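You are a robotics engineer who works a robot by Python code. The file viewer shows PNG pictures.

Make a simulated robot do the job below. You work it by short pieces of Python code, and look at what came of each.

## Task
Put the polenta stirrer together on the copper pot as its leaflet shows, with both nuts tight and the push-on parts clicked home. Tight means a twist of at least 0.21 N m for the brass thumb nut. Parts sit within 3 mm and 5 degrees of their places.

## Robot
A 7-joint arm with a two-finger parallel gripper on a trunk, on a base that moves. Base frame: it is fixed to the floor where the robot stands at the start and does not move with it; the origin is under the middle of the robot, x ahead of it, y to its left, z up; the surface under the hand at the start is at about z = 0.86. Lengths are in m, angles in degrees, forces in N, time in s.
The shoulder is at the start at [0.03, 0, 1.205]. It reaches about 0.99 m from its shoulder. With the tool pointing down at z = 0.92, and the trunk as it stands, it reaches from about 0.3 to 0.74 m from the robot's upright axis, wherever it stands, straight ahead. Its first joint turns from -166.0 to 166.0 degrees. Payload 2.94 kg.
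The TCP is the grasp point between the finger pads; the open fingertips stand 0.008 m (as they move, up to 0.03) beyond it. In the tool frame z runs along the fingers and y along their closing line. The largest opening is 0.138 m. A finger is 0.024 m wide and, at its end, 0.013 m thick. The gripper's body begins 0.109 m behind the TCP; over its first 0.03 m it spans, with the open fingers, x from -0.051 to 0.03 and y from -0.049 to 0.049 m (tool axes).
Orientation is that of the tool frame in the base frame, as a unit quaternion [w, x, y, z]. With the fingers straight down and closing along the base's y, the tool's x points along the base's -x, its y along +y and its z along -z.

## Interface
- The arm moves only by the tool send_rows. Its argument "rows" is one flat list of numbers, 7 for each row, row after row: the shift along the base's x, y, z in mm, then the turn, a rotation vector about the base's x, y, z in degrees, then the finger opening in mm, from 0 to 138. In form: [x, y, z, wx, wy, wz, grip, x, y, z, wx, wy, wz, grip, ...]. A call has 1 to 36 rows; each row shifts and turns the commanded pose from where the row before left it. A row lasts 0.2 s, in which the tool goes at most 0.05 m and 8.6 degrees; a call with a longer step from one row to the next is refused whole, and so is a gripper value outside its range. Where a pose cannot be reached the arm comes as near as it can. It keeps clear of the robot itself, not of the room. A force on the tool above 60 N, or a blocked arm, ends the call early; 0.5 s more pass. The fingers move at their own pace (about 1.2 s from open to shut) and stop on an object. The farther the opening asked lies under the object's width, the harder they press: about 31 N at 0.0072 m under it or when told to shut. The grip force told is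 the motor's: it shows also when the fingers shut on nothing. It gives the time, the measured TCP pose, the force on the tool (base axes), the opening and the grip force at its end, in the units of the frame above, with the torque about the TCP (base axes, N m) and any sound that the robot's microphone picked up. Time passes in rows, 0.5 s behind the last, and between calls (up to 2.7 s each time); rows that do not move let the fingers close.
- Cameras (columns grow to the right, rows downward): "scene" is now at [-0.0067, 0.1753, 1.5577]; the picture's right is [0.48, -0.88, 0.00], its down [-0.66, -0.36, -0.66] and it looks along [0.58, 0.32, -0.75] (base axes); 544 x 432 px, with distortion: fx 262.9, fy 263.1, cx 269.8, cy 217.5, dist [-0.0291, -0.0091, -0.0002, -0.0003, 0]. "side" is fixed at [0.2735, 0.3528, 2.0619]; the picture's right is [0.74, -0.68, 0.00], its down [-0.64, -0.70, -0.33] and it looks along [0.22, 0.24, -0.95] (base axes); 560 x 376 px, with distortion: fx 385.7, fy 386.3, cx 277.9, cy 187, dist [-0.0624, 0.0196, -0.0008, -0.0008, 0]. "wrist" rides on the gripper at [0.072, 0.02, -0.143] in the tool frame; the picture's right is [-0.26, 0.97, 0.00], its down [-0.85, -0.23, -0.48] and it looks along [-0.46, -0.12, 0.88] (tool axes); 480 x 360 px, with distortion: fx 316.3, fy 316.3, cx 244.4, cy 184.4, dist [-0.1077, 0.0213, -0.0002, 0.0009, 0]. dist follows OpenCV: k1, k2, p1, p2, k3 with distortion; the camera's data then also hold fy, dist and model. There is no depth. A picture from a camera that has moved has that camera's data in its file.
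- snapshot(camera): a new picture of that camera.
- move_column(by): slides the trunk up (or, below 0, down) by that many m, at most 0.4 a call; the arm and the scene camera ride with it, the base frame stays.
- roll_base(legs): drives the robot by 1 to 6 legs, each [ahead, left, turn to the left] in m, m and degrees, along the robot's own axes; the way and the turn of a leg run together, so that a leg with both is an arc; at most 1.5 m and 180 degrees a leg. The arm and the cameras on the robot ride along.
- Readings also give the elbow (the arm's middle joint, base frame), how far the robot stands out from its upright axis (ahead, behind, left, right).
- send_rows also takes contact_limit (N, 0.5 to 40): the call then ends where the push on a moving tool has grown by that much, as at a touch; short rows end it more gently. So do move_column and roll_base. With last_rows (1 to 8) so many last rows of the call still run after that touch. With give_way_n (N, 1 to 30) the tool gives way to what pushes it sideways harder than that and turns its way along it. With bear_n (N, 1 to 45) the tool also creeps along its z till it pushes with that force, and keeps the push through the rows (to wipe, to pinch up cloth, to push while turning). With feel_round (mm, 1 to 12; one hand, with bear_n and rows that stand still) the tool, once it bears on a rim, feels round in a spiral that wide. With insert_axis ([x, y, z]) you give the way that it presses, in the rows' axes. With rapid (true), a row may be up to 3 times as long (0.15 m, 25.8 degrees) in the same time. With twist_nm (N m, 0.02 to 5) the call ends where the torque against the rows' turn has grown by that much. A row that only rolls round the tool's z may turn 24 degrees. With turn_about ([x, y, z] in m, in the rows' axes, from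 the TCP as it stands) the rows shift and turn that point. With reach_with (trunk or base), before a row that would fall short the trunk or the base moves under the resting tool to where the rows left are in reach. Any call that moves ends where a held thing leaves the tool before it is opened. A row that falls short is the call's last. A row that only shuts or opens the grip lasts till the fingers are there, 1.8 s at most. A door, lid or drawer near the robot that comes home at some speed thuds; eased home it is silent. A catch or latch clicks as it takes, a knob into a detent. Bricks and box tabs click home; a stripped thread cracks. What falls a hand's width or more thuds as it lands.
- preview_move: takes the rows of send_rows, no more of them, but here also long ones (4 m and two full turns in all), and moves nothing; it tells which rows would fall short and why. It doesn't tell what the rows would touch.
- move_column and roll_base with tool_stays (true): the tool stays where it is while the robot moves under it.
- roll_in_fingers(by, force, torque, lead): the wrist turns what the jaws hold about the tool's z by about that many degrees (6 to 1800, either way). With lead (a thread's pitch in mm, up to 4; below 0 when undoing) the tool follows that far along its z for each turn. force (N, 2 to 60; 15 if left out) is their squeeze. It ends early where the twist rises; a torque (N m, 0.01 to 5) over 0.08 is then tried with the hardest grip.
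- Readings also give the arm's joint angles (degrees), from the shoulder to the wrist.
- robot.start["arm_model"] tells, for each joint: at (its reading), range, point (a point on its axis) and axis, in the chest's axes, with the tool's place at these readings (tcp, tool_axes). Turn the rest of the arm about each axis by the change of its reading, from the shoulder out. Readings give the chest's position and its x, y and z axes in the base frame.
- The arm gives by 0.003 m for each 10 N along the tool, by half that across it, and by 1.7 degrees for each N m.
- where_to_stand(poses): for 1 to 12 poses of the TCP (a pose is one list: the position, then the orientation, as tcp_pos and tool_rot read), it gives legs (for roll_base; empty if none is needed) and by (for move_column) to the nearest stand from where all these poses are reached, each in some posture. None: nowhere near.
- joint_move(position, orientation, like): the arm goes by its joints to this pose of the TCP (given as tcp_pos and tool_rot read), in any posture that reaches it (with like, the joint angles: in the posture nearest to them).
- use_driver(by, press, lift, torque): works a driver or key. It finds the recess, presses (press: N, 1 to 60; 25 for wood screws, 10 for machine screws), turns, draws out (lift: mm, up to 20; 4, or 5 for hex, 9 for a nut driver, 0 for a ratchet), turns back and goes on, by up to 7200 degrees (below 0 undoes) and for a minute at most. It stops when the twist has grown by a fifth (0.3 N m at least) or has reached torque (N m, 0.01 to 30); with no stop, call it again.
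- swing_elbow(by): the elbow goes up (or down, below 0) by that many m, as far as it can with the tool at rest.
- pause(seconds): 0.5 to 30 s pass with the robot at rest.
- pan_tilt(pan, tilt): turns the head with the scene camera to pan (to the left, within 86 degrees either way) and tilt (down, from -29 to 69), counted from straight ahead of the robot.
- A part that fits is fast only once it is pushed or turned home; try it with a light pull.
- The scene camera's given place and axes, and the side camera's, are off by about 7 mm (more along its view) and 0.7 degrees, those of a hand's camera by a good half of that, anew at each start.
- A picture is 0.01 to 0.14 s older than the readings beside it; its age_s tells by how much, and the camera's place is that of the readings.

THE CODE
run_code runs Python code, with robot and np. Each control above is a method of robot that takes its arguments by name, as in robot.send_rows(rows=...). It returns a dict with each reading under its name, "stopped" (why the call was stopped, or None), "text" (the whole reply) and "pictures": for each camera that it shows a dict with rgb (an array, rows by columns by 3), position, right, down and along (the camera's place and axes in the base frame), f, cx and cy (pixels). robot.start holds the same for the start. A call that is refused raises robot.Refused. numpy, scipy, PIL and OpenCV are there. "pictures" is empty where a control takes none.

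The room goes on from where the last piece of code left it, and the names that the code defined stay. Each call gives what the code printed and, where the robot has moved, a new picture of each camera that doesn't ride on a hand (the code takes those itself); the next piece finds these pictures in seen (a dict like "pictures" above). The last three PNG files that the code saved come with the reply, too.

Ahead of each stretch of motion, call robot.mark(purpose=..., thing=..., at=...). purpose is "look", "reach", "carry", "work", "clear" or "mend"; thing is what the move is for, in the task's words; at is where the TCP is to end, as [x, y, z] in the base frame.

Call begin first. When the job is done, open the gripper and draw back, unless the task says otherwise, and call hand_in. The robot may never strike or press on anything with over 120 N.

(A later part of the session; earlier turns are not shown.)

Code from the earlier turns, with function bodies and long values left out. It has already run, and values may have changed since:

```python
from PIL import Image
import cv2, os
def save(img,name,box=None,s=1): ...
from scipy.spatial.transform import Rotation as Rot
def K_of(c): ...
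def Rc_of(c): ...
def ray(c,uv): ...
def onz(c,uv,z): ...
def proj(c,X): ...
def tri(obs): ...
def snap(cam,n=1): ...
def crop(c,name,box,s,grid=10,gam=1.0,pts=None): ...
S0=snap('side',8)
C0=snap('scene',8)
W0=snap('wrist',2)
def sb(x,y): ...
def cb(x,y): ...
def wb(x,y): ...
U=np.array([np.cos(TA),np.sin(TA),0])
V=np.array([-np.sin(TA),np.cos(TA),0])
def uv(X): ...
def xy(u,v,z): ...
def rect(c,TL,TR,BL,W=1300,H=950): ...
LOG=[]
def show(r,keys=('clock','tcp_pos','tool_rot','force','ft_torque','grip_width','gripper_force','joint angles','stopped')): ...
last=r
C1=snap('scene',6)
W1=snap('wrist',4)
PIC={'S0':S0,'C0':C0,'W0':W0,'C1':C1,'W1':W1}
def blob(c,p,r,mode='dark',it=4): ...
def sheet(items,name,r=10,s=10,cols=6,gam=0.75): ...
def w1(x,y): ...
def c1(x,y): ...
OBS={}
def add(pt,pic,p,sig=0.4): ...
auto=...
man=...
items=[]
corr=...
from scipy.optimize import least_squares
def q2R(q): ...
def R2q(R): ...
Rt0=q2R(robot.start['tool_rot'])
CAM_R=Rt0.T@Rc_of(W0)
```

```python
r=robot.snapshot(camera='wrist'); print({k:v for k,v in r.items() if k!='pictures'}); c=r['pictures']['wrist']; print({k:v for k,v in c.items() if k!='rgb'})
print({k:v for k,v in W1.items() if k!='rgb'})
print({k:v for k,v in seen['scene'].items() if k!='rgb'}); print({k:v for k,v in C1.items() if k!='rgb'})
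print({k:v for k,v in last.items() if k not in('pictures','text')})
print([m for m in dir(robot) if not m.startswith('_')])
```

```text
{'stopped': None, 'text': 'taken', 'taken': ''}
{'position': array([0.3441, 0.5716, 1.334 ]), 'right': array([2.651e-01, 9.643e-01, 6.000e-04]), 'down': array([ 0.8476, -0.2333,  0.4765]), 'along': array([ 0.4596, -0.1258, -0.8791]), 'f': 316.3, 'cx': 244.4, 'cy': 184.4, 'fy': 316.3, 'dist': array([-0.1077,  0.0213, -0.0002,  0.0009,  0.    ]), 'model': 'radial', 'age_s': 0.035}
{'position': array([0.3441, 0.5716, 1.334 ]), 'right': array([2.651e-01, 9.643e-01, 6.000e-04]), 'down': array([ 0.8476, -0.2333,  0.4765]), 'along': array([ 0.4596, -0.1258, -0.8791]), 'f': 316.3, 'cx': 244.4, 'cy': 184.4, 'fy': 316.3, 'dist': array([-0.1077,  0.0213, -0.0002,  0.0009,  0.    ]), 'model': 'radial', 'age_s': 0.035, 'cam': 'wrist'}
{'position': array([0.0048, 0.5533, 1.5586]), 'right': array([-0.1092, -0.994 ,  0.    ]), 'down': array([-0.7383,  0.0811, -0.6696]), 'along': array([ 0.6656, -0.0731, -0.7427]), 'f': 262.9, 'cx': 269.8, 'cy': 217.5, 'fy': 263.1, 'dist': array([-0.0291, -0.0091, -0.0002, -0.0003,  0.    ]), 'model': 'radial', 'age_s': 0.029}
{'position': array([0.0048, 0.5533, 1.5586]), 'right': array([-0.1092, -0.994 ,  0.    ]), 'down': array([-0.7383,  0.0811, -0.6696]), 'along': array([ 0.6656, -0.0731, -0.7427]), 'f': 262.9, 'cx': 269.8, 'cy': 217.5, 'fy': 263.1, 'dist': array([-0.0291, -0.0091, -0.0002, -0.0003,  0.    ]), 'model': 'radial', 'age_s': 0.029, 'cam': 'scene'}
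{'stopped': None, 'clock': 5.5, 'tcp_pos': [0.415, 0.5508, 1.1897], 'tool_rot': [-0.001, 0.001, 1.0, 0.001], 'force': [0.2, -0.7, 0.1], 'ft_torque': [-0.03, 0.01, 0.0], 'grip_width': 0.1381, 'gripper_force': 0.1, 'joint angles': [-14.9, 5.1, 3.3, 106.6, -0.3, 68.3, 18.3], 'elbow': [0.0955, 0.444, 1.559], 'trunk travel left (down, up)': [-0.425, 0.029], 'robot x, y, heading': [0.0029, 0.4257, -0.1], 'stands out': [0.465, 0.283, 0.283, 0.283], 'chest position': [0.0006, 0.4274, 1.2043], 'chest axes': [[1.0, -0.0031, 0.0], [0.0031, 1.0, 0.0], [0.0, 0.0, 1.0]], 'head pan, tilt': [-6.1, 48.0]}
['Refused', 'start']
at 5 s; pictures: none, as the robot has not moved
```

```python
CAM_P=np.array([0.072,0.0200,-0.143])
FING=[('A',1,-1,(119.5,185.75)),('A',-1,-1,(137.4,221.1)),('B',-1,-1,(116.75,259.25)),('B',1,-1,(93.25,222.6)),
('C',1,-1,(86.4,230.1)),('C',-1,-1,(111.1,268.9)),('D',-1,-1,(79.25,328.5)),('D',1,-1,(46.1,288)),
('A',1,1,(377.4,120.5)),('A',-1,1,(380.75,163.25)),('B',-1,1,(411,192.25)),('B',1,1,(410.25,145.1)),
('C',1,1,(419.1,151)),('C',-1,1,(418.5,202)),('D',1,1,(474,193.5))]
FP={'A':[0.012,0.069,0.008],'B':[0.012,0.069,-0.022],'C':[0.012,0.069,-0.028],'D':[0.012,0.069,-0.058]}
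CAL={'wrist':np.zeros(6),'scene':np.zeros(6),'side':np.zeros(6)}
PN={}; PT={}
def corr_cam(c,cal,pn=None):
    R=Rc_of(c); p=np.array(c['position'],float)
    if pn is not None: p=p+pn[:3]; R=Rot.from_rotvec(pn[3:]).as_matrix()@R
    p=p+R@cal[:3]; R=R@Rot.from_rotvec(cal[3:]).as_matrix()
    d=dict(c); d.update(position=p,right=R[:,0],down=R[:,1],along=R[:,2]); return d
def toolcam(cal=None):
    c=dict(W0); c.update(position=CAM_P,right=CAM_R[:,0],down=CAM_R[:,1],along=CAM_R[:,2]); return corr_cam(c,CAL['wrist'] if cal is None else cal)
def cc(name): return corr_cam(PIC[name],CAL[PIC[name]['cam']],PN.get(name))
def fproj(R,p,c,X):
    Y=(X-p)@R; x=Y[...,0]/Y[...,2]; y=Y[...,1]/Y[...,2]; r2=x*x+y*y; k1,k2,p1,p2,k3=c['dist']
    g=1+k1*r2+k2*r2*r2
    return np.stack([c['f']*(x*g+2*p1*x*y+p2*(r2+2*x*x))+c['cx'],c['fy']*(y*g+p1*(r2+2*y*y)+2*p2*x*y)+c['cy']],-1)
EXTRA=[]
def BA(verbose=True):
    pics=sorted({k[1] for k in OBS}); 
    pts=sorted({k[0] for k in OBS if sum(1 for kk in OBS if kk[0]==k[0])>=2})
    for p in pts:
        if p not in PT: PT[p]=tri([(cc(k[1]),v[0]) for k,v in OBS.items() if k[0]==p])[0]
    cams=['wrist','scene','side']; fk=sorted(FP)
    x0=np.concatenate([CAL[c] for c in cams]+[PN.get(p,np.zeros(6)) for p in pics]+[PT[p] for p in pts]+[FP[k] for k in fk])
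    R0={p:Rc_of(PIC[p]) for p in pics}
    by={p:[(pts.index(k[0]),v[0],v[1]) for k,v in OBS.items() if k[1]==p and k[0] in pts] for p in pics}
    def un(x):
        cal=dict(zip(cams,x[:18].reshape(3,6))); n=18+6*len(pics)
        return cal,dict(zip(pics,x[18:n].reshape(-1,6))),x[n:n+3*len(pts)].reshape(-1,3),dict(zip(fk,x[n+3*len(pts):].reshape(-1,3)))
    def f(x):
        cal,pn,X,fp=un(x); out=[]
        for p in pics:
            c=PIC[p]; k=cal[c['cam']]
            R=Rot.from_rotvec(pn[p][3:]).as_matrix()@R0[p]; o=c['position']+pn[p][:3]+R@k[:3]; R=R@Rot.from_rotvec(k[3:]).as_matrix()
            if by[p]:
                q=fproj(R,o,c,X[[b[0] for b in by[p]]]); out.append(((q-np.array([b[1] for b in by[p]]))/np.array([b[2] for b in by[p]])[:,None]).ravel())
            s=(1e-5,1e-5) if c['cam']=='side' else (0.0007,0.0015)
            out+= [pn[p][:3]/s[0],pn[p][3:]/s[1]]
        k=cal['wrist']; R=CAM_R@Rot.from_rotvec(k[3:]).as_matrix(); o=CAM_P+CAM_R@k[:3]
        q=fproj(R,o,W0,np.array([fp[n]*[sx,sy,1] for n,sx,sy,_ in FING])); out.append(((q-np.array([a[3] for a in FING]))/0.7).ravel())
        out.append([(fp['A'][0]-0.012)/0.0007,(fp['A'][1]-0.069)/0.001,(fp['A'][2]-0.008)/0.001])
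        for c in cams:
            s=0.6 if c=='wrist' else 1
            out+=[cal[c][:3]/(0.005*s),cal[c][3:]/(0.008*s)]
        P_=dict(zip(pts,X))
        for e in EXTRA: out.append(np.atleast_1d(e(P_,fp)))
        return np.concatenate(out)
    s=least_squares(f,x0,loss='soft_l1',f_scale=2,x_scale=0.001)
    cal,pn,X,fp=un(s.x); CAL.update(cal);PN.update(pn);PT.update(dict(zip(pts,X)));FP.update(fp)
    cov=np.linalg.inv(s.jac.T@s.jac); sd=un(np.sqrt(np.diag(cov)))
    if verbose:
        print('cost',s.cost,len(s.fun))
        for c in cams: print(c,np.round(cal[c][:3]*1e3,1),np.round(np.degrees(cal[c][3:]),2),'sd',np.round(sd[0][c][:3]*1e3,1),np.round(np.degrees(sd[0][c][3:]),2))
        for i,p in enumerate(pts):
            e={k[1]:np.round(proj(cc(k[1]),PT[p])[0]-v[0],1).tolist() for k,v in OBS.items() if k[0]==p}
            print(p,np.round(PT[p],4),np.round(sd[2][i]*1e3,1),{k:v for k,v in e.items() if max(map(abs,v))>0.8})
        print({k:np.round(v,4) for k,v in fp.items()})
        print('fing',np.round(proj(toolcam(),[FP[n]*[sx,sy,1] for n,sx,sy,_ in FING])-np.array([a[3] for a in FING]),1).tolist())
        print({k:np.round(np.r_[v[:3]*1e3,np.degrees(v[3:])],2).tolist() for k,v in pn.items()})
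BA()
```

```text
cost 16.662484804648134 239
wrist [-1.9 -1.   0.8] [ 0.01 -0.09  0.28] sd [0.4 0.7 1.8] [0.18 0.15 0.07]
scene [-6.2 -2.9  1.9] [0.2  0.07 0.16] sd [2.5 2.6 2.4] [0.2  0.18 0.17]
side [ 1.6 -1.8  2.9] [ 0.1  -0.14 -0.03] sd [3.7 3.9 3.1] [0.2  0.19 0.15]
black [0.4806 0.2293 0.879 ] [2.1 1.4 4.5] {}
blue [0.7173 0.6483 0.8795] [3.3 1.8 4.6] {}
bush [0.3716 0.6201 0.8856] [1.5 1.3 3.7] {}
earLb [0.4464 0.5849 0.9628] [2.  1.2 5. ] {}
earLf [0.4113 0.5835 0.9617] [1.5 1.2 3.7] {}
earRb [0.4576 0.2827 0.9617] [1.7 1.5 3.8] {}
earRf [0.4221 0.2813 0.9625] [1.3 1.1 2.4] {}
hC [0.7763 0.557  0.8837] [2.7 1.5 3.6] {}
hL [0.7654 0.6885 0.8843] [3.1 1.9 4.1] {}
hR [0.7873 0.4248 0.8842] [2.5 1.5 3.4] {}
knob [0.5269 0.7566 0.9223] [2.7 2.3 4.5] {}
nutL [0.2837 0.7999 0.8811] [2.1 2.6 5. ] {}
nutR [0.7648 0.2846 0.8815] [2.5 1.6 3.4] {}
pin [0.4346 0.4331 0.9009] [1.5 1.2 2.7] {}
postL [0.4288 0.5654 1.0506] [1.5 1.  3.2] {}
postR [0.4386 0.3013 1.0507] [1.2 1.  2.1] {}
red [0.8145 0.2558 0.8799] [2.6 1.6 3.4] {}
spR [0.7047 0.2835 0.9256] [2.2 1.4 3. ] {}
wash1 [0.6387 0.256  0.8727] [2.6 1.5 4.1] {}
wash2 [0.7435 0.3507 0.8736] [2.4 1.6 3.3] {}
{'A': array([0.0121, 0.0697, 0.0078]), 'B': array([ 0.0115,  0.0709, -0.0251]), 'C': array([ 0.0119,  0.0711, -0.032 ]), 'D': array([ 0.0116,  0.0721, -0.0653])}
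fing [[-0.2, 0.4], [0.2, 0.1], [-0.8, -0.2], [0.2, -0.4], [0.1, 0.3], [0.1, 0.5], [0.3, -0.1], [0.1, -0.8], [-0.3, -0.2], [-0.1, -0.2], [0.2, 0.4], [-0.3, 0.2], [-0.6, -0.3], [0.4, -0.4], [0.5, 0.6]]
{'C0': [-0.1, -0.09, -0.08, -0.02, -0.0, -0.01], 'C1': [0.21, 0.11, 0.09, 0.02, -0.02, 0.01], 'S0': [0.0, 0.0, -0.0, 0.0, 0.0, 0.0], 'W0': [0.27, -0.08, 0.1, -0.0, -0.03, -0.02], 'W1': [-0.45, 0.04, -0.07, 0.0, 0.03, 0.01]}
at 5 s; pictures: none, as the robot has not moved
```

```python
def T(d,pr=None):
    X,e=tri([(cc(k),v) for k,v in d.items()])
    if pr: print(pr,np.round(X,4),'uv',np.round(uv(X),4),[x.tolist() for x in e])
    return X
T({'S0':(284.4,93.6),'C1':(165.6,160.4),'C0':(216.1,114.7)},'shaft top')
T({'S0':(284.3,124),'C1':(180.3,201.6),'C0':(222,156.5)},'hub top')
T({'S0':(272.9,118.9),'C1':(169,206.2),'C0':(213,156)},'inner L')
T({'S0':(294.1,128.5),'C1':(191,199),'C0':(231,157),'W1':(413,225.7)},'inner R')
T({'S0':(264.6,115.4),'C1':(160.3,209),'C0':(204.8,155.2)},'outer L')
T({'S0':(302.8,132.3),'C1':(199.3,196),'C0':(239,158.3),'W1':(395.6,235.2)},'outer R')
T({'S0':(274.2,81),'C1':(149.4,151.5),'C0':(205.6,105.2)},'shelf top corner')
T({'S0':(274.7,83.7),'C1':(150.4,155.8),'C0':(206.2,108.3)},'shelf bottom corner')
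T({'S0':(251.3,108),'C1':(146.5,192.5),'C0':(192.5,135.5)},'sill top corner')
for p in [(160,153.9+1),(190,152.3),(217,149.3)]:
    pass
c=cc('C1')
for p in [(149.4,151.5),(218,145.8),(330,131.5),(400,124)]: print('shelf top edge',np.round(uv(onz(c,p,1.113)),4))
crop(C0,'a.png',(190,95,260,175),14,gam=0.7)
crop(C1,'b.png',(130,130,250,240),10,gam=0.7)
```

```text
shaft top [0.7122 0.8034 1.0847] uv [0.7776 0.7403 1.0847] [[0.32, 0.15], [-0.21, -0.73], [-0.33, 0.57]]
hub top [0.7113 0.8023 0.9038] uv [0.7766 0.7393 0.9038] [[-0.32, -0.12], [0.11, 0.4], [0.33, -0.32]]
inner L [0.6981 0.8422 0.8999] uv [0.7668 0.7802 0.8999] [[0.21, 0.14], [-0.15, 0.08], [-0.06, -0.08]]
inner R [0.7243 0.7665 0.9027] uv [0.7865 0.7025 0.9027] [[-0.03, 0.2], [-0.08, -0.1], [0.14, 0.16], [0.58, 0.22]]
outer L [0.6831 0.8701 0.9043] uv [0.7542 0.8092 0.9043] [[-0.28, 0.3], [-0.51, 0.08], [0.55, -0.15]]
outer R [0.7386 0.7372 0.8991] uv [0.7983 0.6721 0.8991] [[0.33, 0.1], [0.25, 0.29], [-0.06, -0.24], [0.76, -0.22]]
shelf top corner [0.7036 0.8376 1.1207] uv [0.7719 0.7751 1.1207] [[0.37, -0.05], [0.26, 0.55], [-0.32, -0.42]]
shelf bottom corner [0.7047 0.8386 1.1067] uv [0.7731 0.776  1.1067] [[-0.04, -0.35], [0.55, 0.08], [-0.27, 0.03]]
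sill top corner [0.6285 0.8611 1.0294] uv [0.699  0.8049 1.0294] [[0.18, -0.22], [0.44, 0.32], [-0.31, -0.19]]
shelf top edge [0.7877 0.78   1.113 ]
shelf top edge [0.7759 0.5752 1.113 ]
shelf top edge [0.789  0.2093 1.113 ]
shelf top edge [ 0.7923 -0.0475  1.113 ]
at 5 s; pictures: a.png, b.png
```

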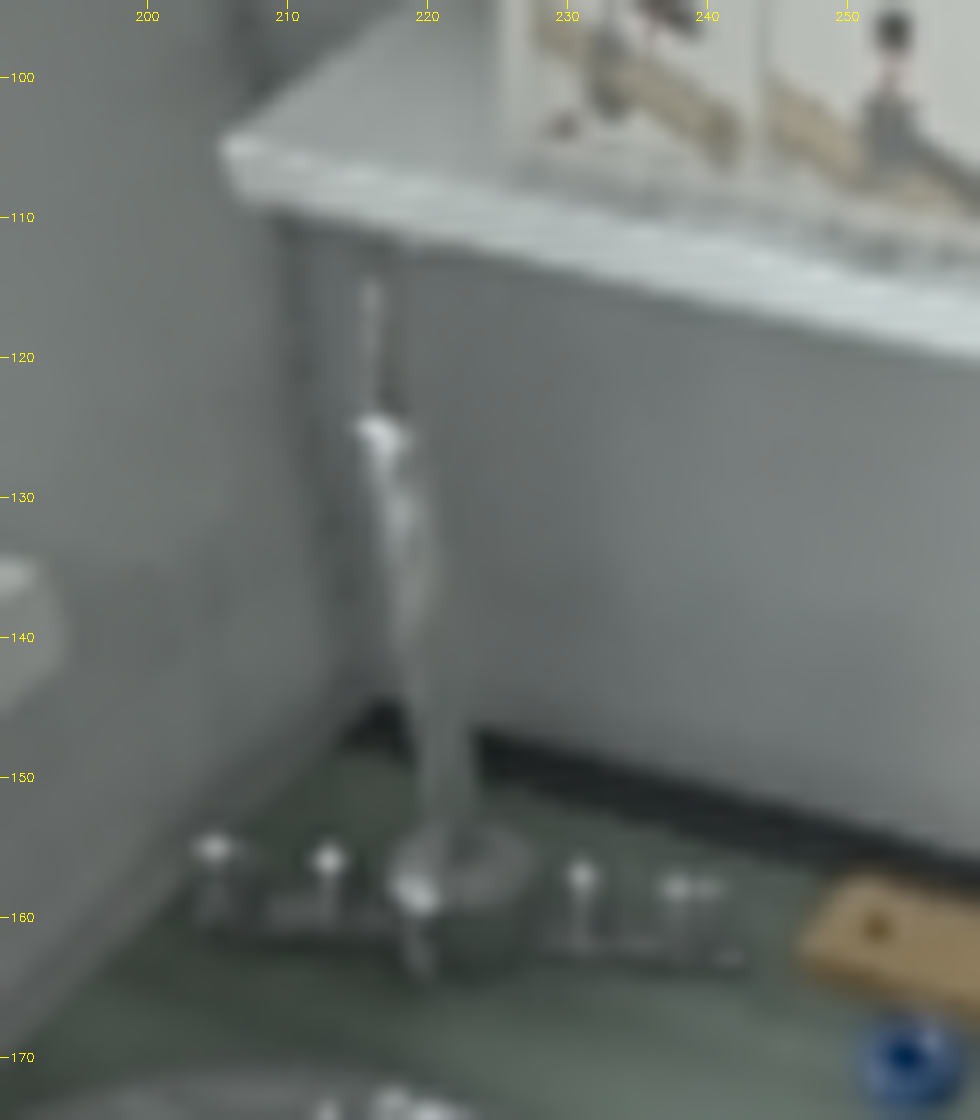

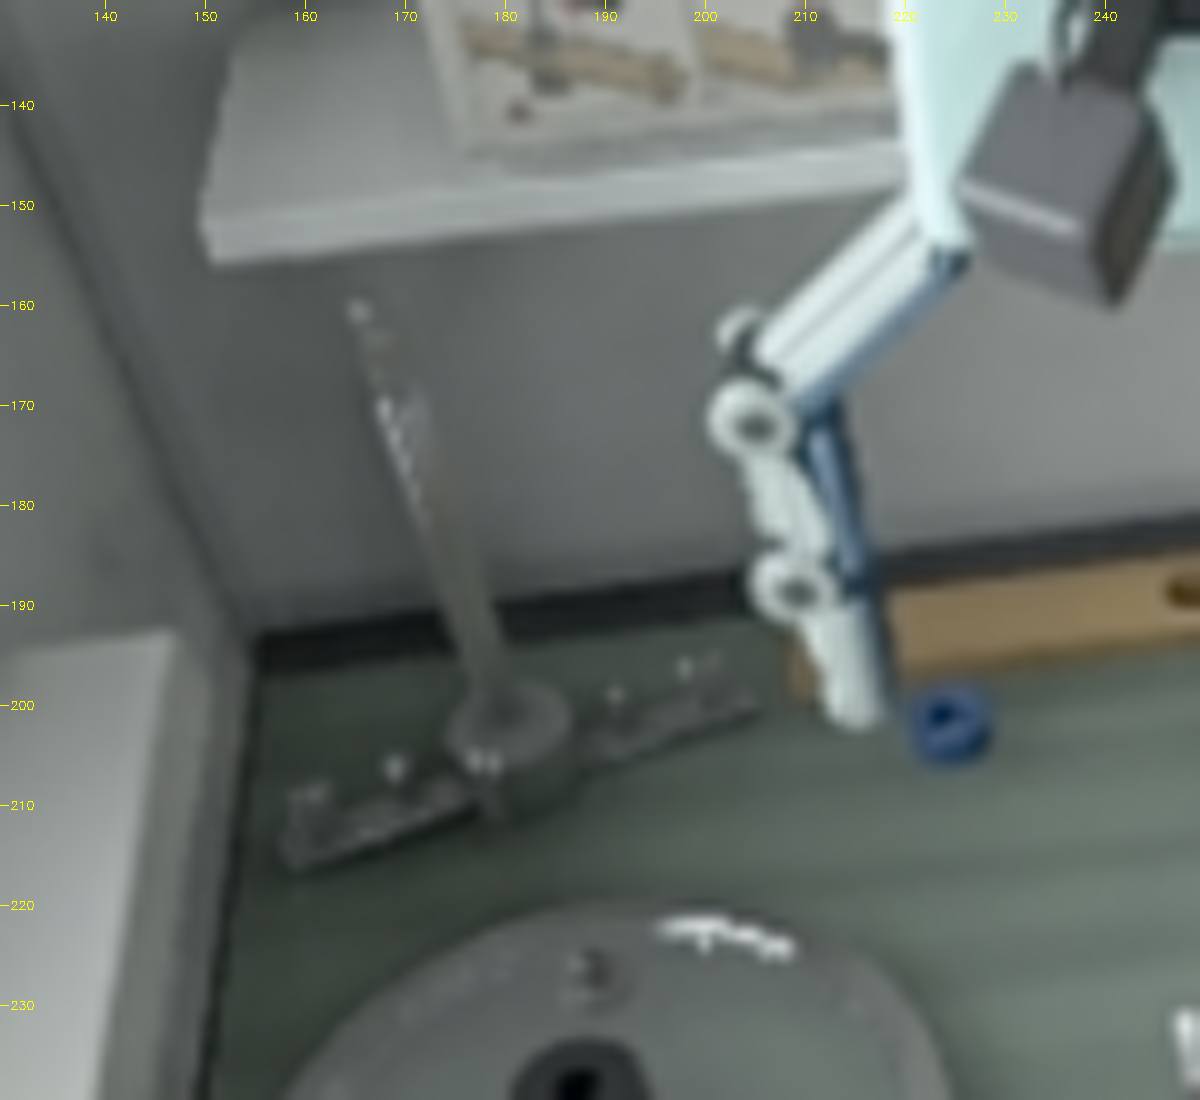

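```python
from scipy.spatial.transform import Slerp
RD=np.diag([-1.,1,-1])
def Rz(a): return Rot.from_euler('z',a,degrees=True).as_matrix()
def ori(yaw=0,lean=0,side=0):
    # lean>0: fingers point ahead (along yaw), wrist toward the robot; side>0: fingers point to the left
    return Rz(yaw)@Rot.from_euler('x',side,degrees=True).as_matrix()@Rot.from_euler('y',-lean,degrees=True).as_matrix()@RD
def hdir(a): return np.array([np.cos(np.radians(a)),np.sin(np.radians(a)),0])
ST={'p':np.array([0.4152,0.5510,1.1907]),'R':ori(0.15),'g':138.}
def plan(wps,v=0.042,w=7.5,blend=0.04,start=None,ramp=2.0):
    s0=start or ST
    P=[np.array(s0['p'],float)];R=[s0['R']];G=[s0['g']]
    for wp in wps:
        P.append(np.array(wp[0],float));R.append(R[-1] if len(wp)<2 or wp[1] is None else wp[1]);G.append(G[-1] if len(wp)<3 or wp[2] is None else wp[2])
    n=len(P); sl=Slerp(np.arange(n),Rot.from_matrix(np.array(R))); P=np.array(P)
    L=np.linalg.norm(np.diff(P,axis=0),axis=1)
    t=np.linspace(0,n-1,200*(n-1)+1); X=np.stack([np.interp(t,np.arange(n),P[:,i]) for i in range(3)],1)
    for i in range(1,n-1):
        b=wps[i-1][3] if len(wps[i-1])>3 else blend
        if b<=0 or min(L[i-1],L[i])<1e-6: continue
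        a0=min(0.5,b/L[i-1]);a1=min(0.5,b/L[i]); m=(t>=i-a0)&(t<=i+a1); u=((t[m]-(i-a0))/(a0+a1))[:,None]
        X[m]=(1-u)**2*(P[i]+(P[i-1]-P[i])*a0)+2*u*(1-u)*P[i]+u*u*(P[i]+(P[i+1]-P[i])*a1)
    Rr=sl(t); da=np.degrees((Rr[1:]*Rr[:-1].inv()).magnitude()); dp=np.linalg.norm(np.diff(X,axis=0),axis=1)
    vs=np.array([ (wps[min(int(x),n-2)][4] if len(wps[min(int(x),n-2)])>4 else v) for x in t[:-1]])
    c=np.maximum(dp/vs,da/w)+1e-9; S=np.r_[0,np.cumsum(c)]; tot=S[-1]
    N=max(2,int(np.ceil(tot+ramp*min(1,tot/2))))
    k=np.arange(N)+0.5; vel=np.minimum(1,np.minimum(k,N-k)/max(ramp,1e-3)); 
    while vel.sum()<tot: N+=1;k=np.arange(N)+0.5; vel=np.minimum(1,np.minimum(k,N-k)/max(ramp,1e-3))
    ss=np.cumsum(vel)/vel.sum()*tot; tt=np.clip(np.interp(ss,S,t),0,n-1); tt[-1]=n-1
    XP=np.stack([np.interp(tt,t,X[:,i]) for i in range(3)],1); RR=sl(tt).as_matrix(); GG=np.interp(tt,np.arange(n),G)
    return list(zip(XP,RR,GG))
def rows_of(path,start=None):
    s0=start or ST; p=s0['p'];R=s0['R'];rows=[]
    for q,Q,g in path:
        rows+=list((q-p)*1e3)+list(np.degrees(Rot.from_matrix(Q@R.T).as_rotvec()))+[float(np.clip(g,0,138))]; p=q;R=Q
    return [round(float(x),3) for x in rows]
def tipz(g): return float(np.interp(g,[0,40,80,110,138],[0.030,0.030,0.026,0.019,0.008]))
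def boxpts(lo,hi,d=0.008):
    ax=[np.linspace(a,b,max(2,int((b-a)/d)+2)) for a,b in zip(lo,hi)]; g=np.stack(np.meshgrid(*ax,indexing='ij'),-1)
    m=np.ones(g.shape[:3],bool); m[1:-1,1:-1,1:-1]=False; return g[m]
def cylpts(r,z0,z1):
    a=np.linspace(0,2*np.pi,28,endpoint=False); return np.array([[r*np.cos(t),r*np.sin(t),z] for t in a for z in np.linspace(z0,z1,10)])
BODY={'body':boxpts([-0.051,-0.049,-0.19],[0.03,0.049,-0.109]),'cam':np.vstack([boxpts([-.02,-.02,-.035],[.02,.02,0.003])@CAM_R.T+CAM_P,boxpts([0.03,0.0,-0.185],[0.08,0.03,-0.16])]),
      'wrist':np.vstack([cylpts(0.04,-0.23,-0.19),cylpts(0.058,-0.32,-0.23)])}
def toolpts(g):
    h=g/2e3; z=tipz(g); out={}
    f=[]
    for s in (1,-1):
        a=np.vstack([boxpts([-.012,h,z-0.03],[.012,h+0.013,z],0.004),boxpts([-.015,h,z-0.082],[.015,h+0.022,z-0.03],0.006)])
        l=np.array([[x,y0+(y1-y0)*t,z-0.08+(-0.109-(z-0.08))*t] for x in(-.015,0,.015) for t in np.linspace(0,1,8) for y0,y1 in((h+0.002,0.02),(h+0.024,0.047))])
        f.append(np.vstack([a,l])*[1,s,1])
    out['fing']=np.vstack(f); out.update(BODY); return out
def sd_box(X,lo,hi):
    q=np.maximum(np.array(lo)-X,X-np.array(hi)); return np.linalg.norm(np.maximum(q,0),axis=1)+np.minimum(q.max(1),0)
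def sd_cyl(X,c,r,z0,z1,rin=None):
    d=np.hypot(X[:,0]-c[0],X[:,1]-c[1]); a=d-r if rin is None else np.maximum(d-r,rin-d)
    q=np.stack([a,np.maximum(z0-X[:,2],X[:,2]-z1)],1); return np.linalg.norm(np.maximum(q,0),axis=1)+np.minimum(q.max(1),0)
def touv(X): return np.stack([X@U,X@V,X[:,2]],1)
MAT=0.868
OB={'shelf':lambda X:sd_box(touv(X),[0.772,-1,1.10],[0.92,0.778,1.122]),
'leaflet':lambda X:np.where(X[:,2]>1.11,((0.786+(X[:,2]-1.12)*0.22)-X@U)*0.976,1),
'wall':lambda X:np.minimum(0.885-X@U,0.845-X@V),
'sill':lambda X:sd_box(touv(X),[-1,0.803,0.995],[0.70,1,1.031]),
'mat':lambda X:X[:,2]-MAT,
'pot':lambda X:sd_cyl(X,PT['pin'],0.108,0.86,0.977,0.098),
'postL':lambda X:sd_cyl(X,PT['postL'],0.005,0.95,1.053),'postR':lambda X:sd_cyl(X,PT['postR'],0.005,0.95,1.053)}
def clear(path,skip=(),n=5):
    best={}
    for i,(p,R,g) in enumerate(path):
        for k,X in toolpts(g).items():
            Y=X@R.T+p
            for o,f in OB.items():
                if o in skip: continue
                d=f(Y).min()
                if d<best.get(o,(9,))[0]: best[o]=(d,k,i)
    return [(o,round(float(v[0])*1e3,1),v[1],v[2]) for o,v in sorted(best.items(),key=lambda a:a[1][0])[:n]]
def brief(r):
    R=q2R(r['tool_rot']); e=np.degrees(Rot.from_matrix(R@ST['R'].T).as_rotvec())
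    print('t',r['clock'],'tcp',r['tcp_pos'],'err',np.round((np.array(r['tcp_pos'])-ST['p'])*1e3,1),np.round(e,2),'F',r['force'],'M',r['ft_torque'],'w',r['grip_width'],r['gripper_force'],'J',r['joint angles'],'stop',r['stopped'])
    known=('clock','tcp_pos','tool_rot','force:','ft_torque','grip_width','gripper_force','joint angles','elbow','trunk travel','robot x','stands out','chest','head pan')
    ex=[l for l in r['text'].split('\n') if not l.startswith(known)]
    if ex: print('   ',ex)
def sync(r): ST['p']=np.array(r['tcp_pos']); ST['R']=q2R(r['tool_rot'])
def send(path,**kw):
    global last
    for i in range(0,len(path),36):
        pa=path[i:i+36]; r=robot.send_rows(rows=rows_of(pa),**kw); last=r; LOG.append(r['text'])
        ST['p'],ST['R'],ST['g']=pa[-1]; brief(r)
        if r['stopped'] or 'bear_n' in kw or 'give_way_n' in kw: sync(r); break
    return r
def prev(wps,start=None):
    r=robot.preview_move(rows=rows_of([(np.array(w[0]),w[1],60) for w in wps])); print(r['text'])
def hold(g,n=1): return [(ST['p'].copy(),ST['R'].copy(),g)]*n
def pic(name,cam,n=3):
    c=snap(cam,n); c['cam']=cam; c['st']=dict(ST); c['rd']={k:last[k] for k in('tcp_pos','tool_rot','grip_width')}; PIC[name]=c; return cc(name)
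SH=np.array([0.7115,0.8025,1.02]); Rg=ori(22.7,40)
look=([0.60,0.64,1.27],ori(3,50),138)
pre=(SH-0.08*hdir(22.7)+[0,0,0.04],Rg,55)
print(clear(plan([look,pre,(SH-0.012*Rg[:,2],Rg,55)])))
PC=PT['pin'].copy()
prev([look,pre,(SH,Rg),(SH-0.04*hdir(10)+[0,0,0.02],Rg),([0.6,0.7,1.23],ori(15,40)),([PC[0],PC[1],1.23],ori(2.1,40)),([PC[0],PC[1],1.02],ori(2.1,40))])
```

```text
[('shelf', 19.9, 'fing', 16), ('sill', 35.1, 'fing', 14), ('leaflet', 35.7, 'body', 16), ('wall', 57.5, 'fing', 16), ('mat', 131.6, 'fing', 16)]
would fall short: row 7 (row 7: joint 4 at its end (1 is at the shoulder); short by 0.113 m and 0.0 degrees; the last pose is in reach with the trunk moved by -0.15 m; with reach_with the robot looks for a place from which the rows are in reach)
at 5 s; pictures: scene, side
```

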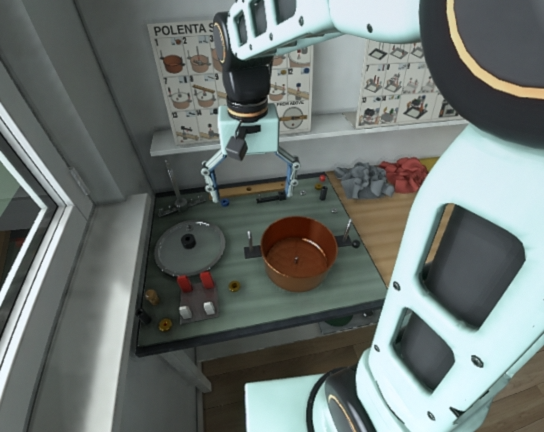

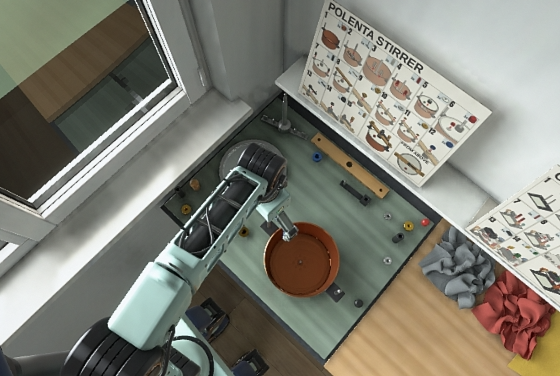

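```python
AM=robot.start['arm_model']; AT=np.array(AM['at']); AP=np.array(AM['point']); AX=np.array(AM['axis']); AX/=np.linalg.norm(AX,axis=1)[:,None]; RNG=np.array(AM['range'])
def fk(q):
    R=np.eye(3);t=np.zeros(3);J=[];A=[]
    for i in range(7):
        J.append(R@AP[i]+t);A.append(R@AX[i])
        Ri=Rot.from_rotvec(AX[i]*np.radians(q[i]-AT[i])).as_matrix(); t=t+R@(AP[i]-Ri@AP[i]); R=R@Ri
    return R@np.array(AM['tcp'])+t,R@np.array(AM['tool_axes']).T,np.array(J),np.array(A)
for e in (2,10,20,30,60,100,130,140,147):
    q=AT.copy();q[3]=e; J=fk(q)[2]; print(e,round(np.linalg.norm(J[5]-J[1]),4))
c=cc('C1')
def onx(c,p,x): d=ray(c,p); return c['position']+d*(x-c['position'][0])/d[0]
for n,p,x in [('near top',(248,121),0.385),('near bot',(248,153),0.385),('far top',(270,103.5),0.466),('near top L',(220.5,120.5),0.385),('near top R',(278.5,117.5),0.385),('cyl L',(227,105),0.415),('cyl R',(267.5,105),0.415),('up L',(222.5,75),0.415),('up R',(270,72),0.415),('jointL',(213,25),0.415),('joint top',(222,12),0.415),('cam bot',(240.5,160),0.35),('cam L',(225.5,149),0.335),('cam R',(247,148),0.335),('knuckle',(204.8,172),0.400),('knuckle2',(209.3,188.6),0.402)]:
    print(n,np.round(onx(c,p,x)-ST['p'],4))
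c=cc('S0')
for p in [(310.3,140),(318,131.8),(388.8,189.5),(381.5,198)]: print(np.round(uv(onz(c,p,0.884)),4))
for n,p,z in [('crank hub',(365.3,198.7),0.892),('crank pin',(343.5,183.5),0.88)]: print(n,np.round(uv(onz(c,p,z)),4))
for k in PT: print(k,np.round(uv(PT[k]),3))
```

```text
2 0.7111
10 0.7133
20 0.7111
30 0.7035
60 0.6491
100 0.5088
130 0.3622
140 0.3073
147 0.2674
near top [-0.0302 -0.0007  0.1734]
near bot [-0.0302  0.0027  0.1167]
far top [ 0.0508 -0.0434  0.1619]
near top L [-0.0302  0.0402  0.1768]
near top R [-0.0302 -0.0473  0.1763]
cyl L [-0.0002  0.0294  0.1862]
cyl R [-0.0002 -0.0337  0.1828]
up L [-2.000e-04  3.060e-02  2.302e-01]
up R [-2.000e-04 -3.770e-02  2.314e-01]
jointL [-2.000e-04  3.500e-02  2.909e-01]
joint top [-2.000e-04  2.200e-02  3.043e-01]
cam bot [-0.0652  0.0155  0.1285]
cam L [-0.0802  0.0347  0.1593]
cam R [-0.0802  0.0044  0.1587]
knuckle [-0.0152  0.0829  0.0727]
knuckle2 [-0.0132  0.0819  0.031 ]
[0.7998 0.64   0.884 ]
[0.8408 0.6409 0.884 ]
[0.8395 0.3371 0.884 ]
[0.8005 0.337  0.884 ]
crank hub [0.7601 0.3738 0.892 ]
crank pin [0.7571 0.459  0.88  ]
black [0.498 0.188 0.879]
blue [0.769 0.585 0.879]
bush [0.423 0.586 0.886]
earLb [0.494 0.545 0.963]
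earLf [0.459 0.547 0.962]
earRb [0.48  0.243 0.962]
earRf [0.444 0.245 0.962]
hC [0.821 0.489 0.884]
hL [0.821 0.621 0.884]
hR [0.82  0.357 0.884]
knob [0.589 0.709 0.922]
nutL [0.35  0.773 0.881]
nutR [0.786 0.219 0.881]
pin [0.47  0.395 0.901]
postL [0.475 0.527 1.051]
postR [0.463 0.263 1.051]
red [0.833 0.186 0.88 ]
spR [0.726 0.223 0.926]
wash1 [0.658 0.201 0.873]
wash2 [0.77  0.287 0.874]
at 5 s; pictures: none, as the robot has not moved
```

```python
BODY['body']=boxpts([-0.051,-0.049,-0.178],[0.03,0.049,-0.109])
BODY['wrist']=np.vstack([cylpts(0.033,-0.20,-0.178),cylpts(0.036,-0.24,-0.20),cylpts(0.044,-0.312,-0.24)])
look=([0.61,0.65,1.28],ori(5,50),138)
path=plan([look]); print(clear(path),len(path))
robot.mark(purpose='look',thing='leaflet, on the way to the shaft',at=look[0])
r=send(path)
c=pic('W2','wrist',5)
crop(c['rgb'][::-1,::-1],'a.png',(0,0,480,360),3,grid=0)
```

```text
[('leaflet', 141.8, 'fing', 8), ('postL', 143.3, 'fing', 0), ('wall', 156.0, 'fing', 8), ('shelf', 181.3, 'fing', 8), ('pot', 212.3, 'fing', 0)] 9
t 7.7 tcp [0.6103, 0.6485, 1.2786] err [ 0.3 -1.5 -1.4] [ 0.06  0.31 -0.29] F [0.5, 0.5, -0.2] M [0.04, 0.0, 0.03] w 0.1381 0.0 J [-26.5, 8.6, 2.7, 103.6, -43.8, 27.4, 56.4] stop None
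    ["joints allow a turn about the tool's z of: [120.0, -230.0]"]
at 8 s; pictures: scene, side, a.png
```

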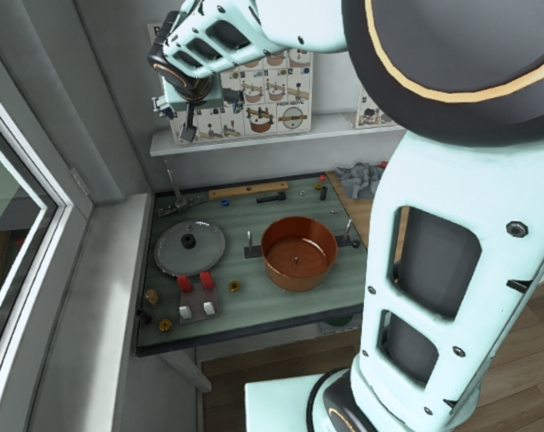

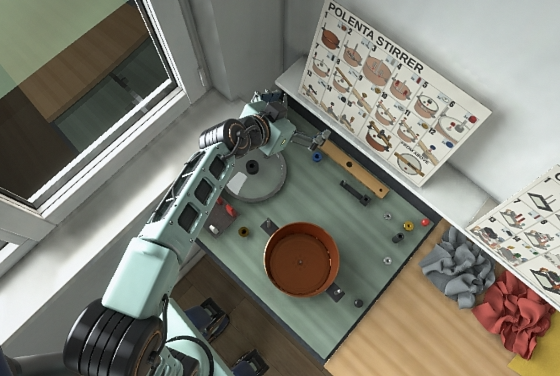

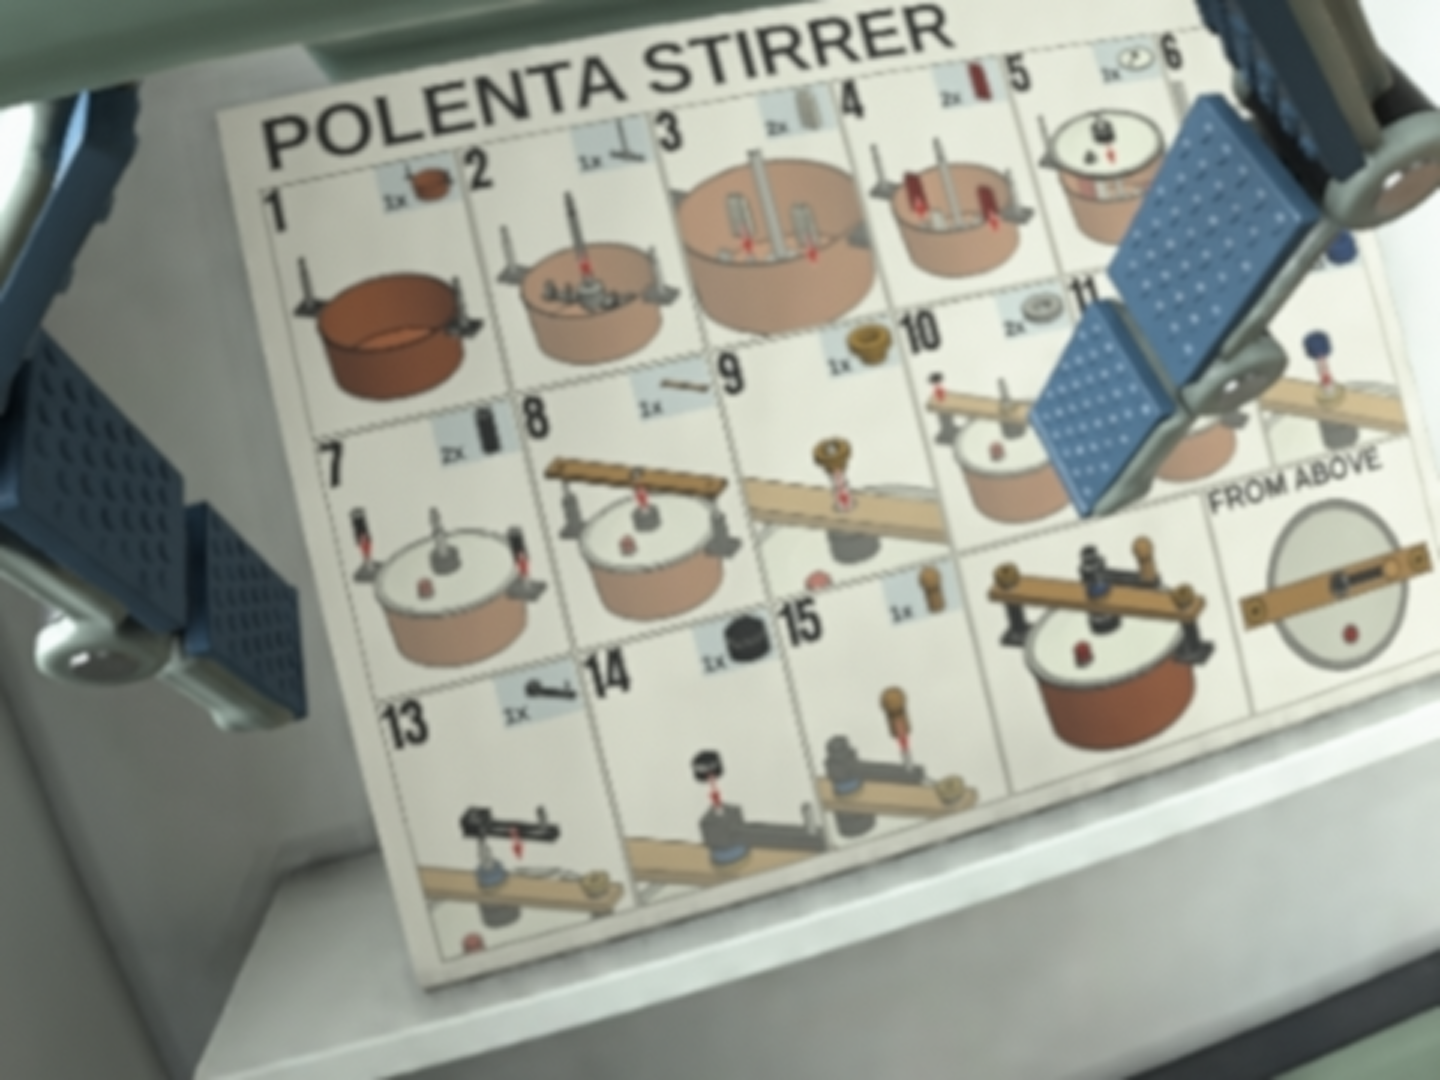

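```python
im=c['rgb'][::-1,::-1]
def sharp(im,s=1.3,a=1.2):
    im=im.astype(np.float32); return np.clip(im+a*(im-cv2.GaussianBlur(im,(0,0),s)),0,255)
crop(sharp(im),'a.png',(150,15,350,130),7,grid=0,gam=1.2)
crop(sharp(im),'b.png',(130,145,480,325),4,grid=0,gam=1.1)
c2=pic('C2','scene',8); s2=pic('S2','side',4)
crop(c2,'c.png',(130,130,390,345),5,gam=0.7)
```

```text
at 8 s; pictures: a.png, b.png, c.png
```

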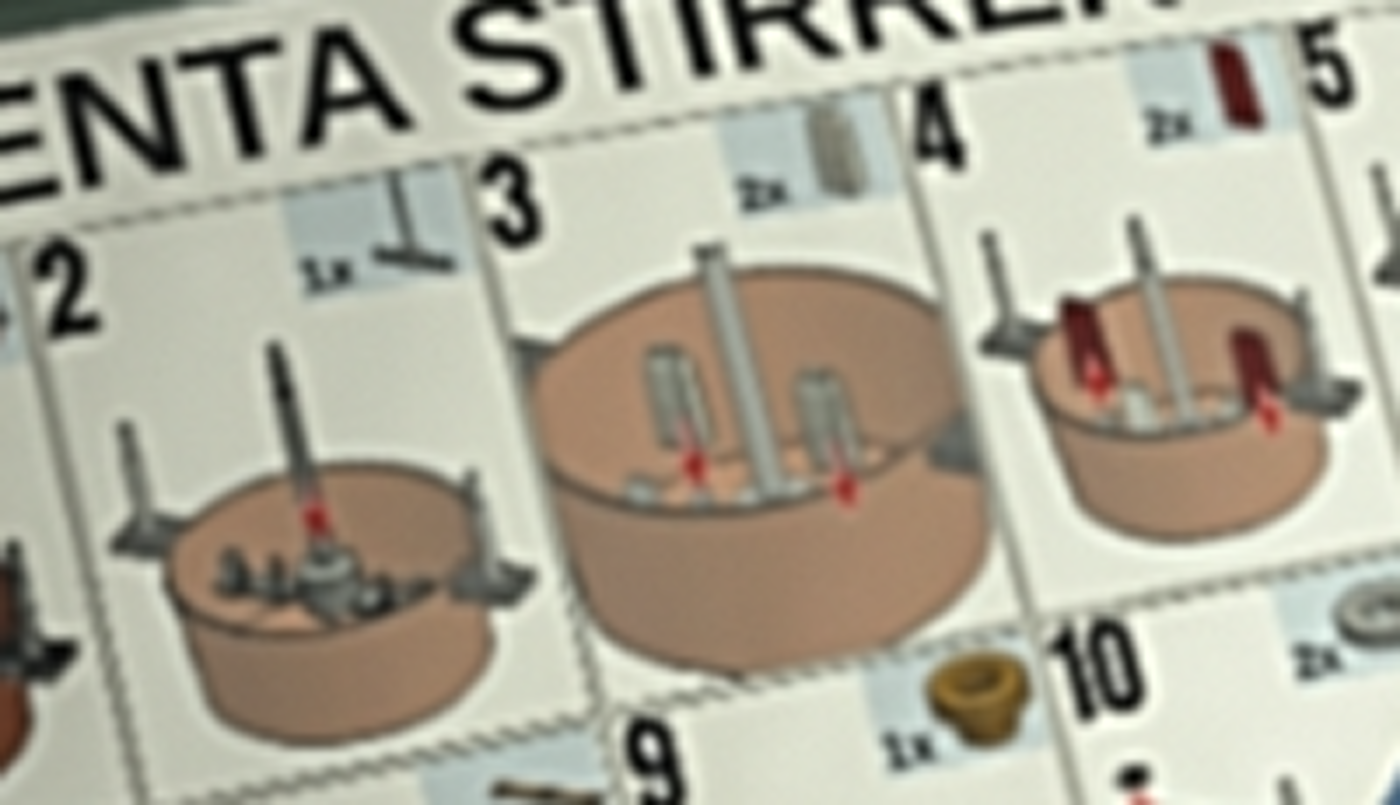

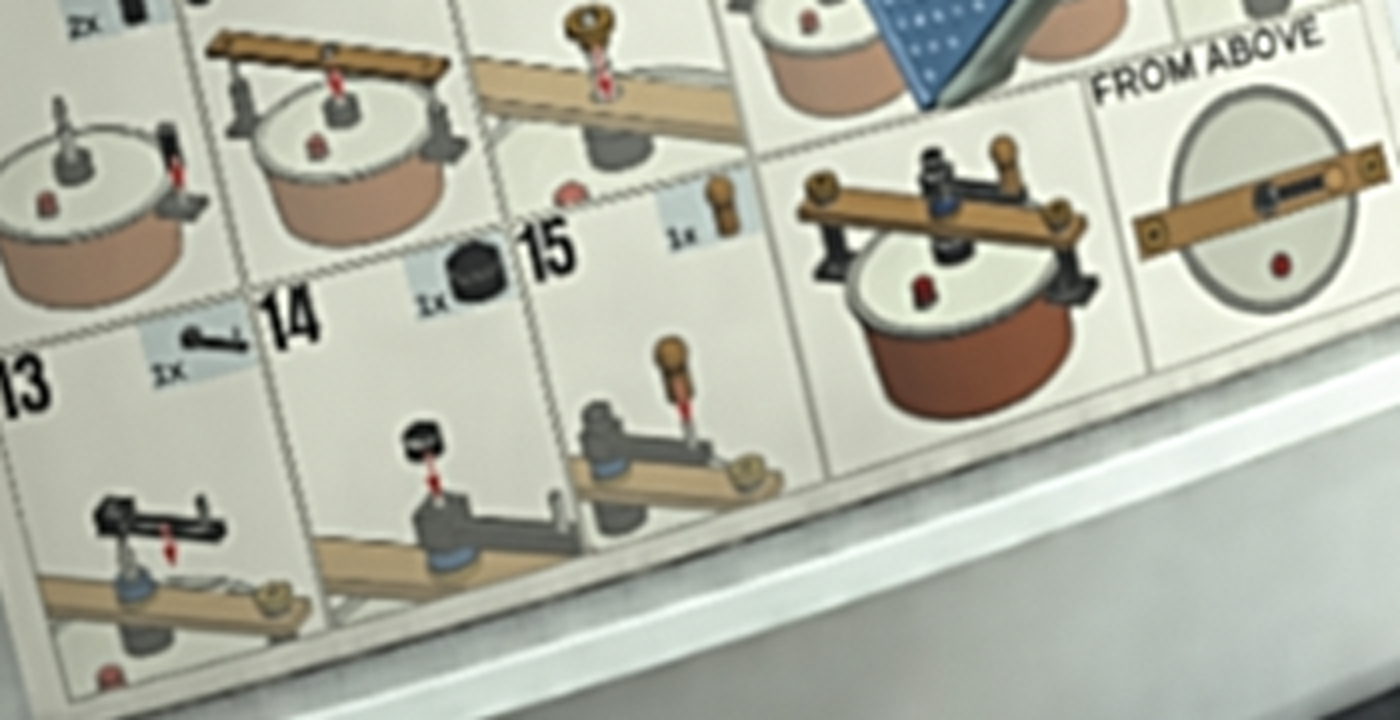

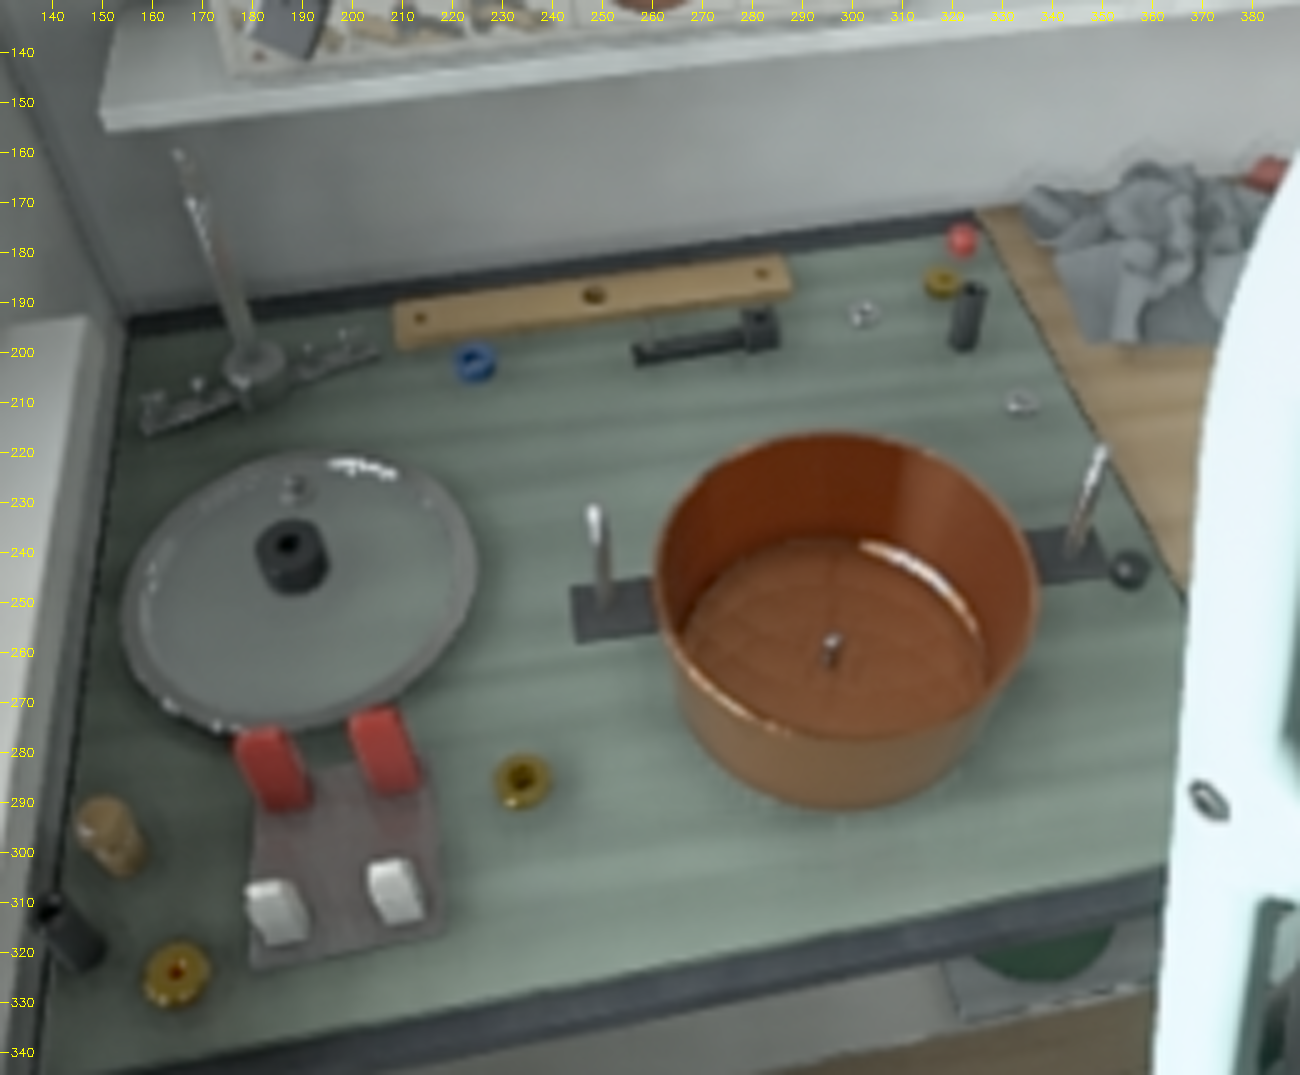

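```python
pre=(SH-0.075*hdir(22.7)+[0,0,0.035],Rg,50)
robot.mark(purpose='reach',thing='stirrer shaft',at=list(SH))
r=robot.move_column(by=-0.17); last=r; ST['p']=ST['p']+[0,0,-0.17]; brief(r); print(r['chest position'])
path=plan([pre]); print(clear(path))
r=send(path)
c=pic('W3','wrist',4); c3=pic('C3','scene',6); pic('S3','side',3)
crop(c,'a.png',(0,0,480,360),3,grid=20,gam=0.7,pts=proj(c,[[0.7115,0.8025,z] for z in np.arange(0.87,1.09,0.01)]))
```

```text
t 10.3 tcp [0.6097, 0.6478, 1.1089] err [-0.3 -2.2 -1.1] [-0.03  0.15 -0.33] F [0.1, -0.2, -0.2] M [-0.03, -0.01, 0.02] w 0.1381 0.1 J [-26.8, 8.5, 2.3, 103.7, -43.8, 27.3, 56.4] stop None
[0.0014, 0.428, 1.0353]
[('sill', 46.1, 'fing', 5), ('shelf', 54.3, 'fing', 5), ('wall', 80.5, 'fing', 5), ('leaflet', 86.7, 'fing', 5), ('postL', 104.1, 'cam', 0)]
t 11.9 tcp [0.6414, 0.7707, 1.0558] err [-0.9 -2.9  0.8] [ 0.06 -0.07 -0.21] F [0.6, 1.2, 0.5] M [0.0, -0.03, 0.02] w 0.05 0.1 J [-20.3, 26.1, 16.1, 83.7, -24.6, 33.2, 25.8] stop None
    ["joints allow a turn about the tool's z of: [200.0, -220.0]"]
at 12 s; pictures: scene, side, a.png
```

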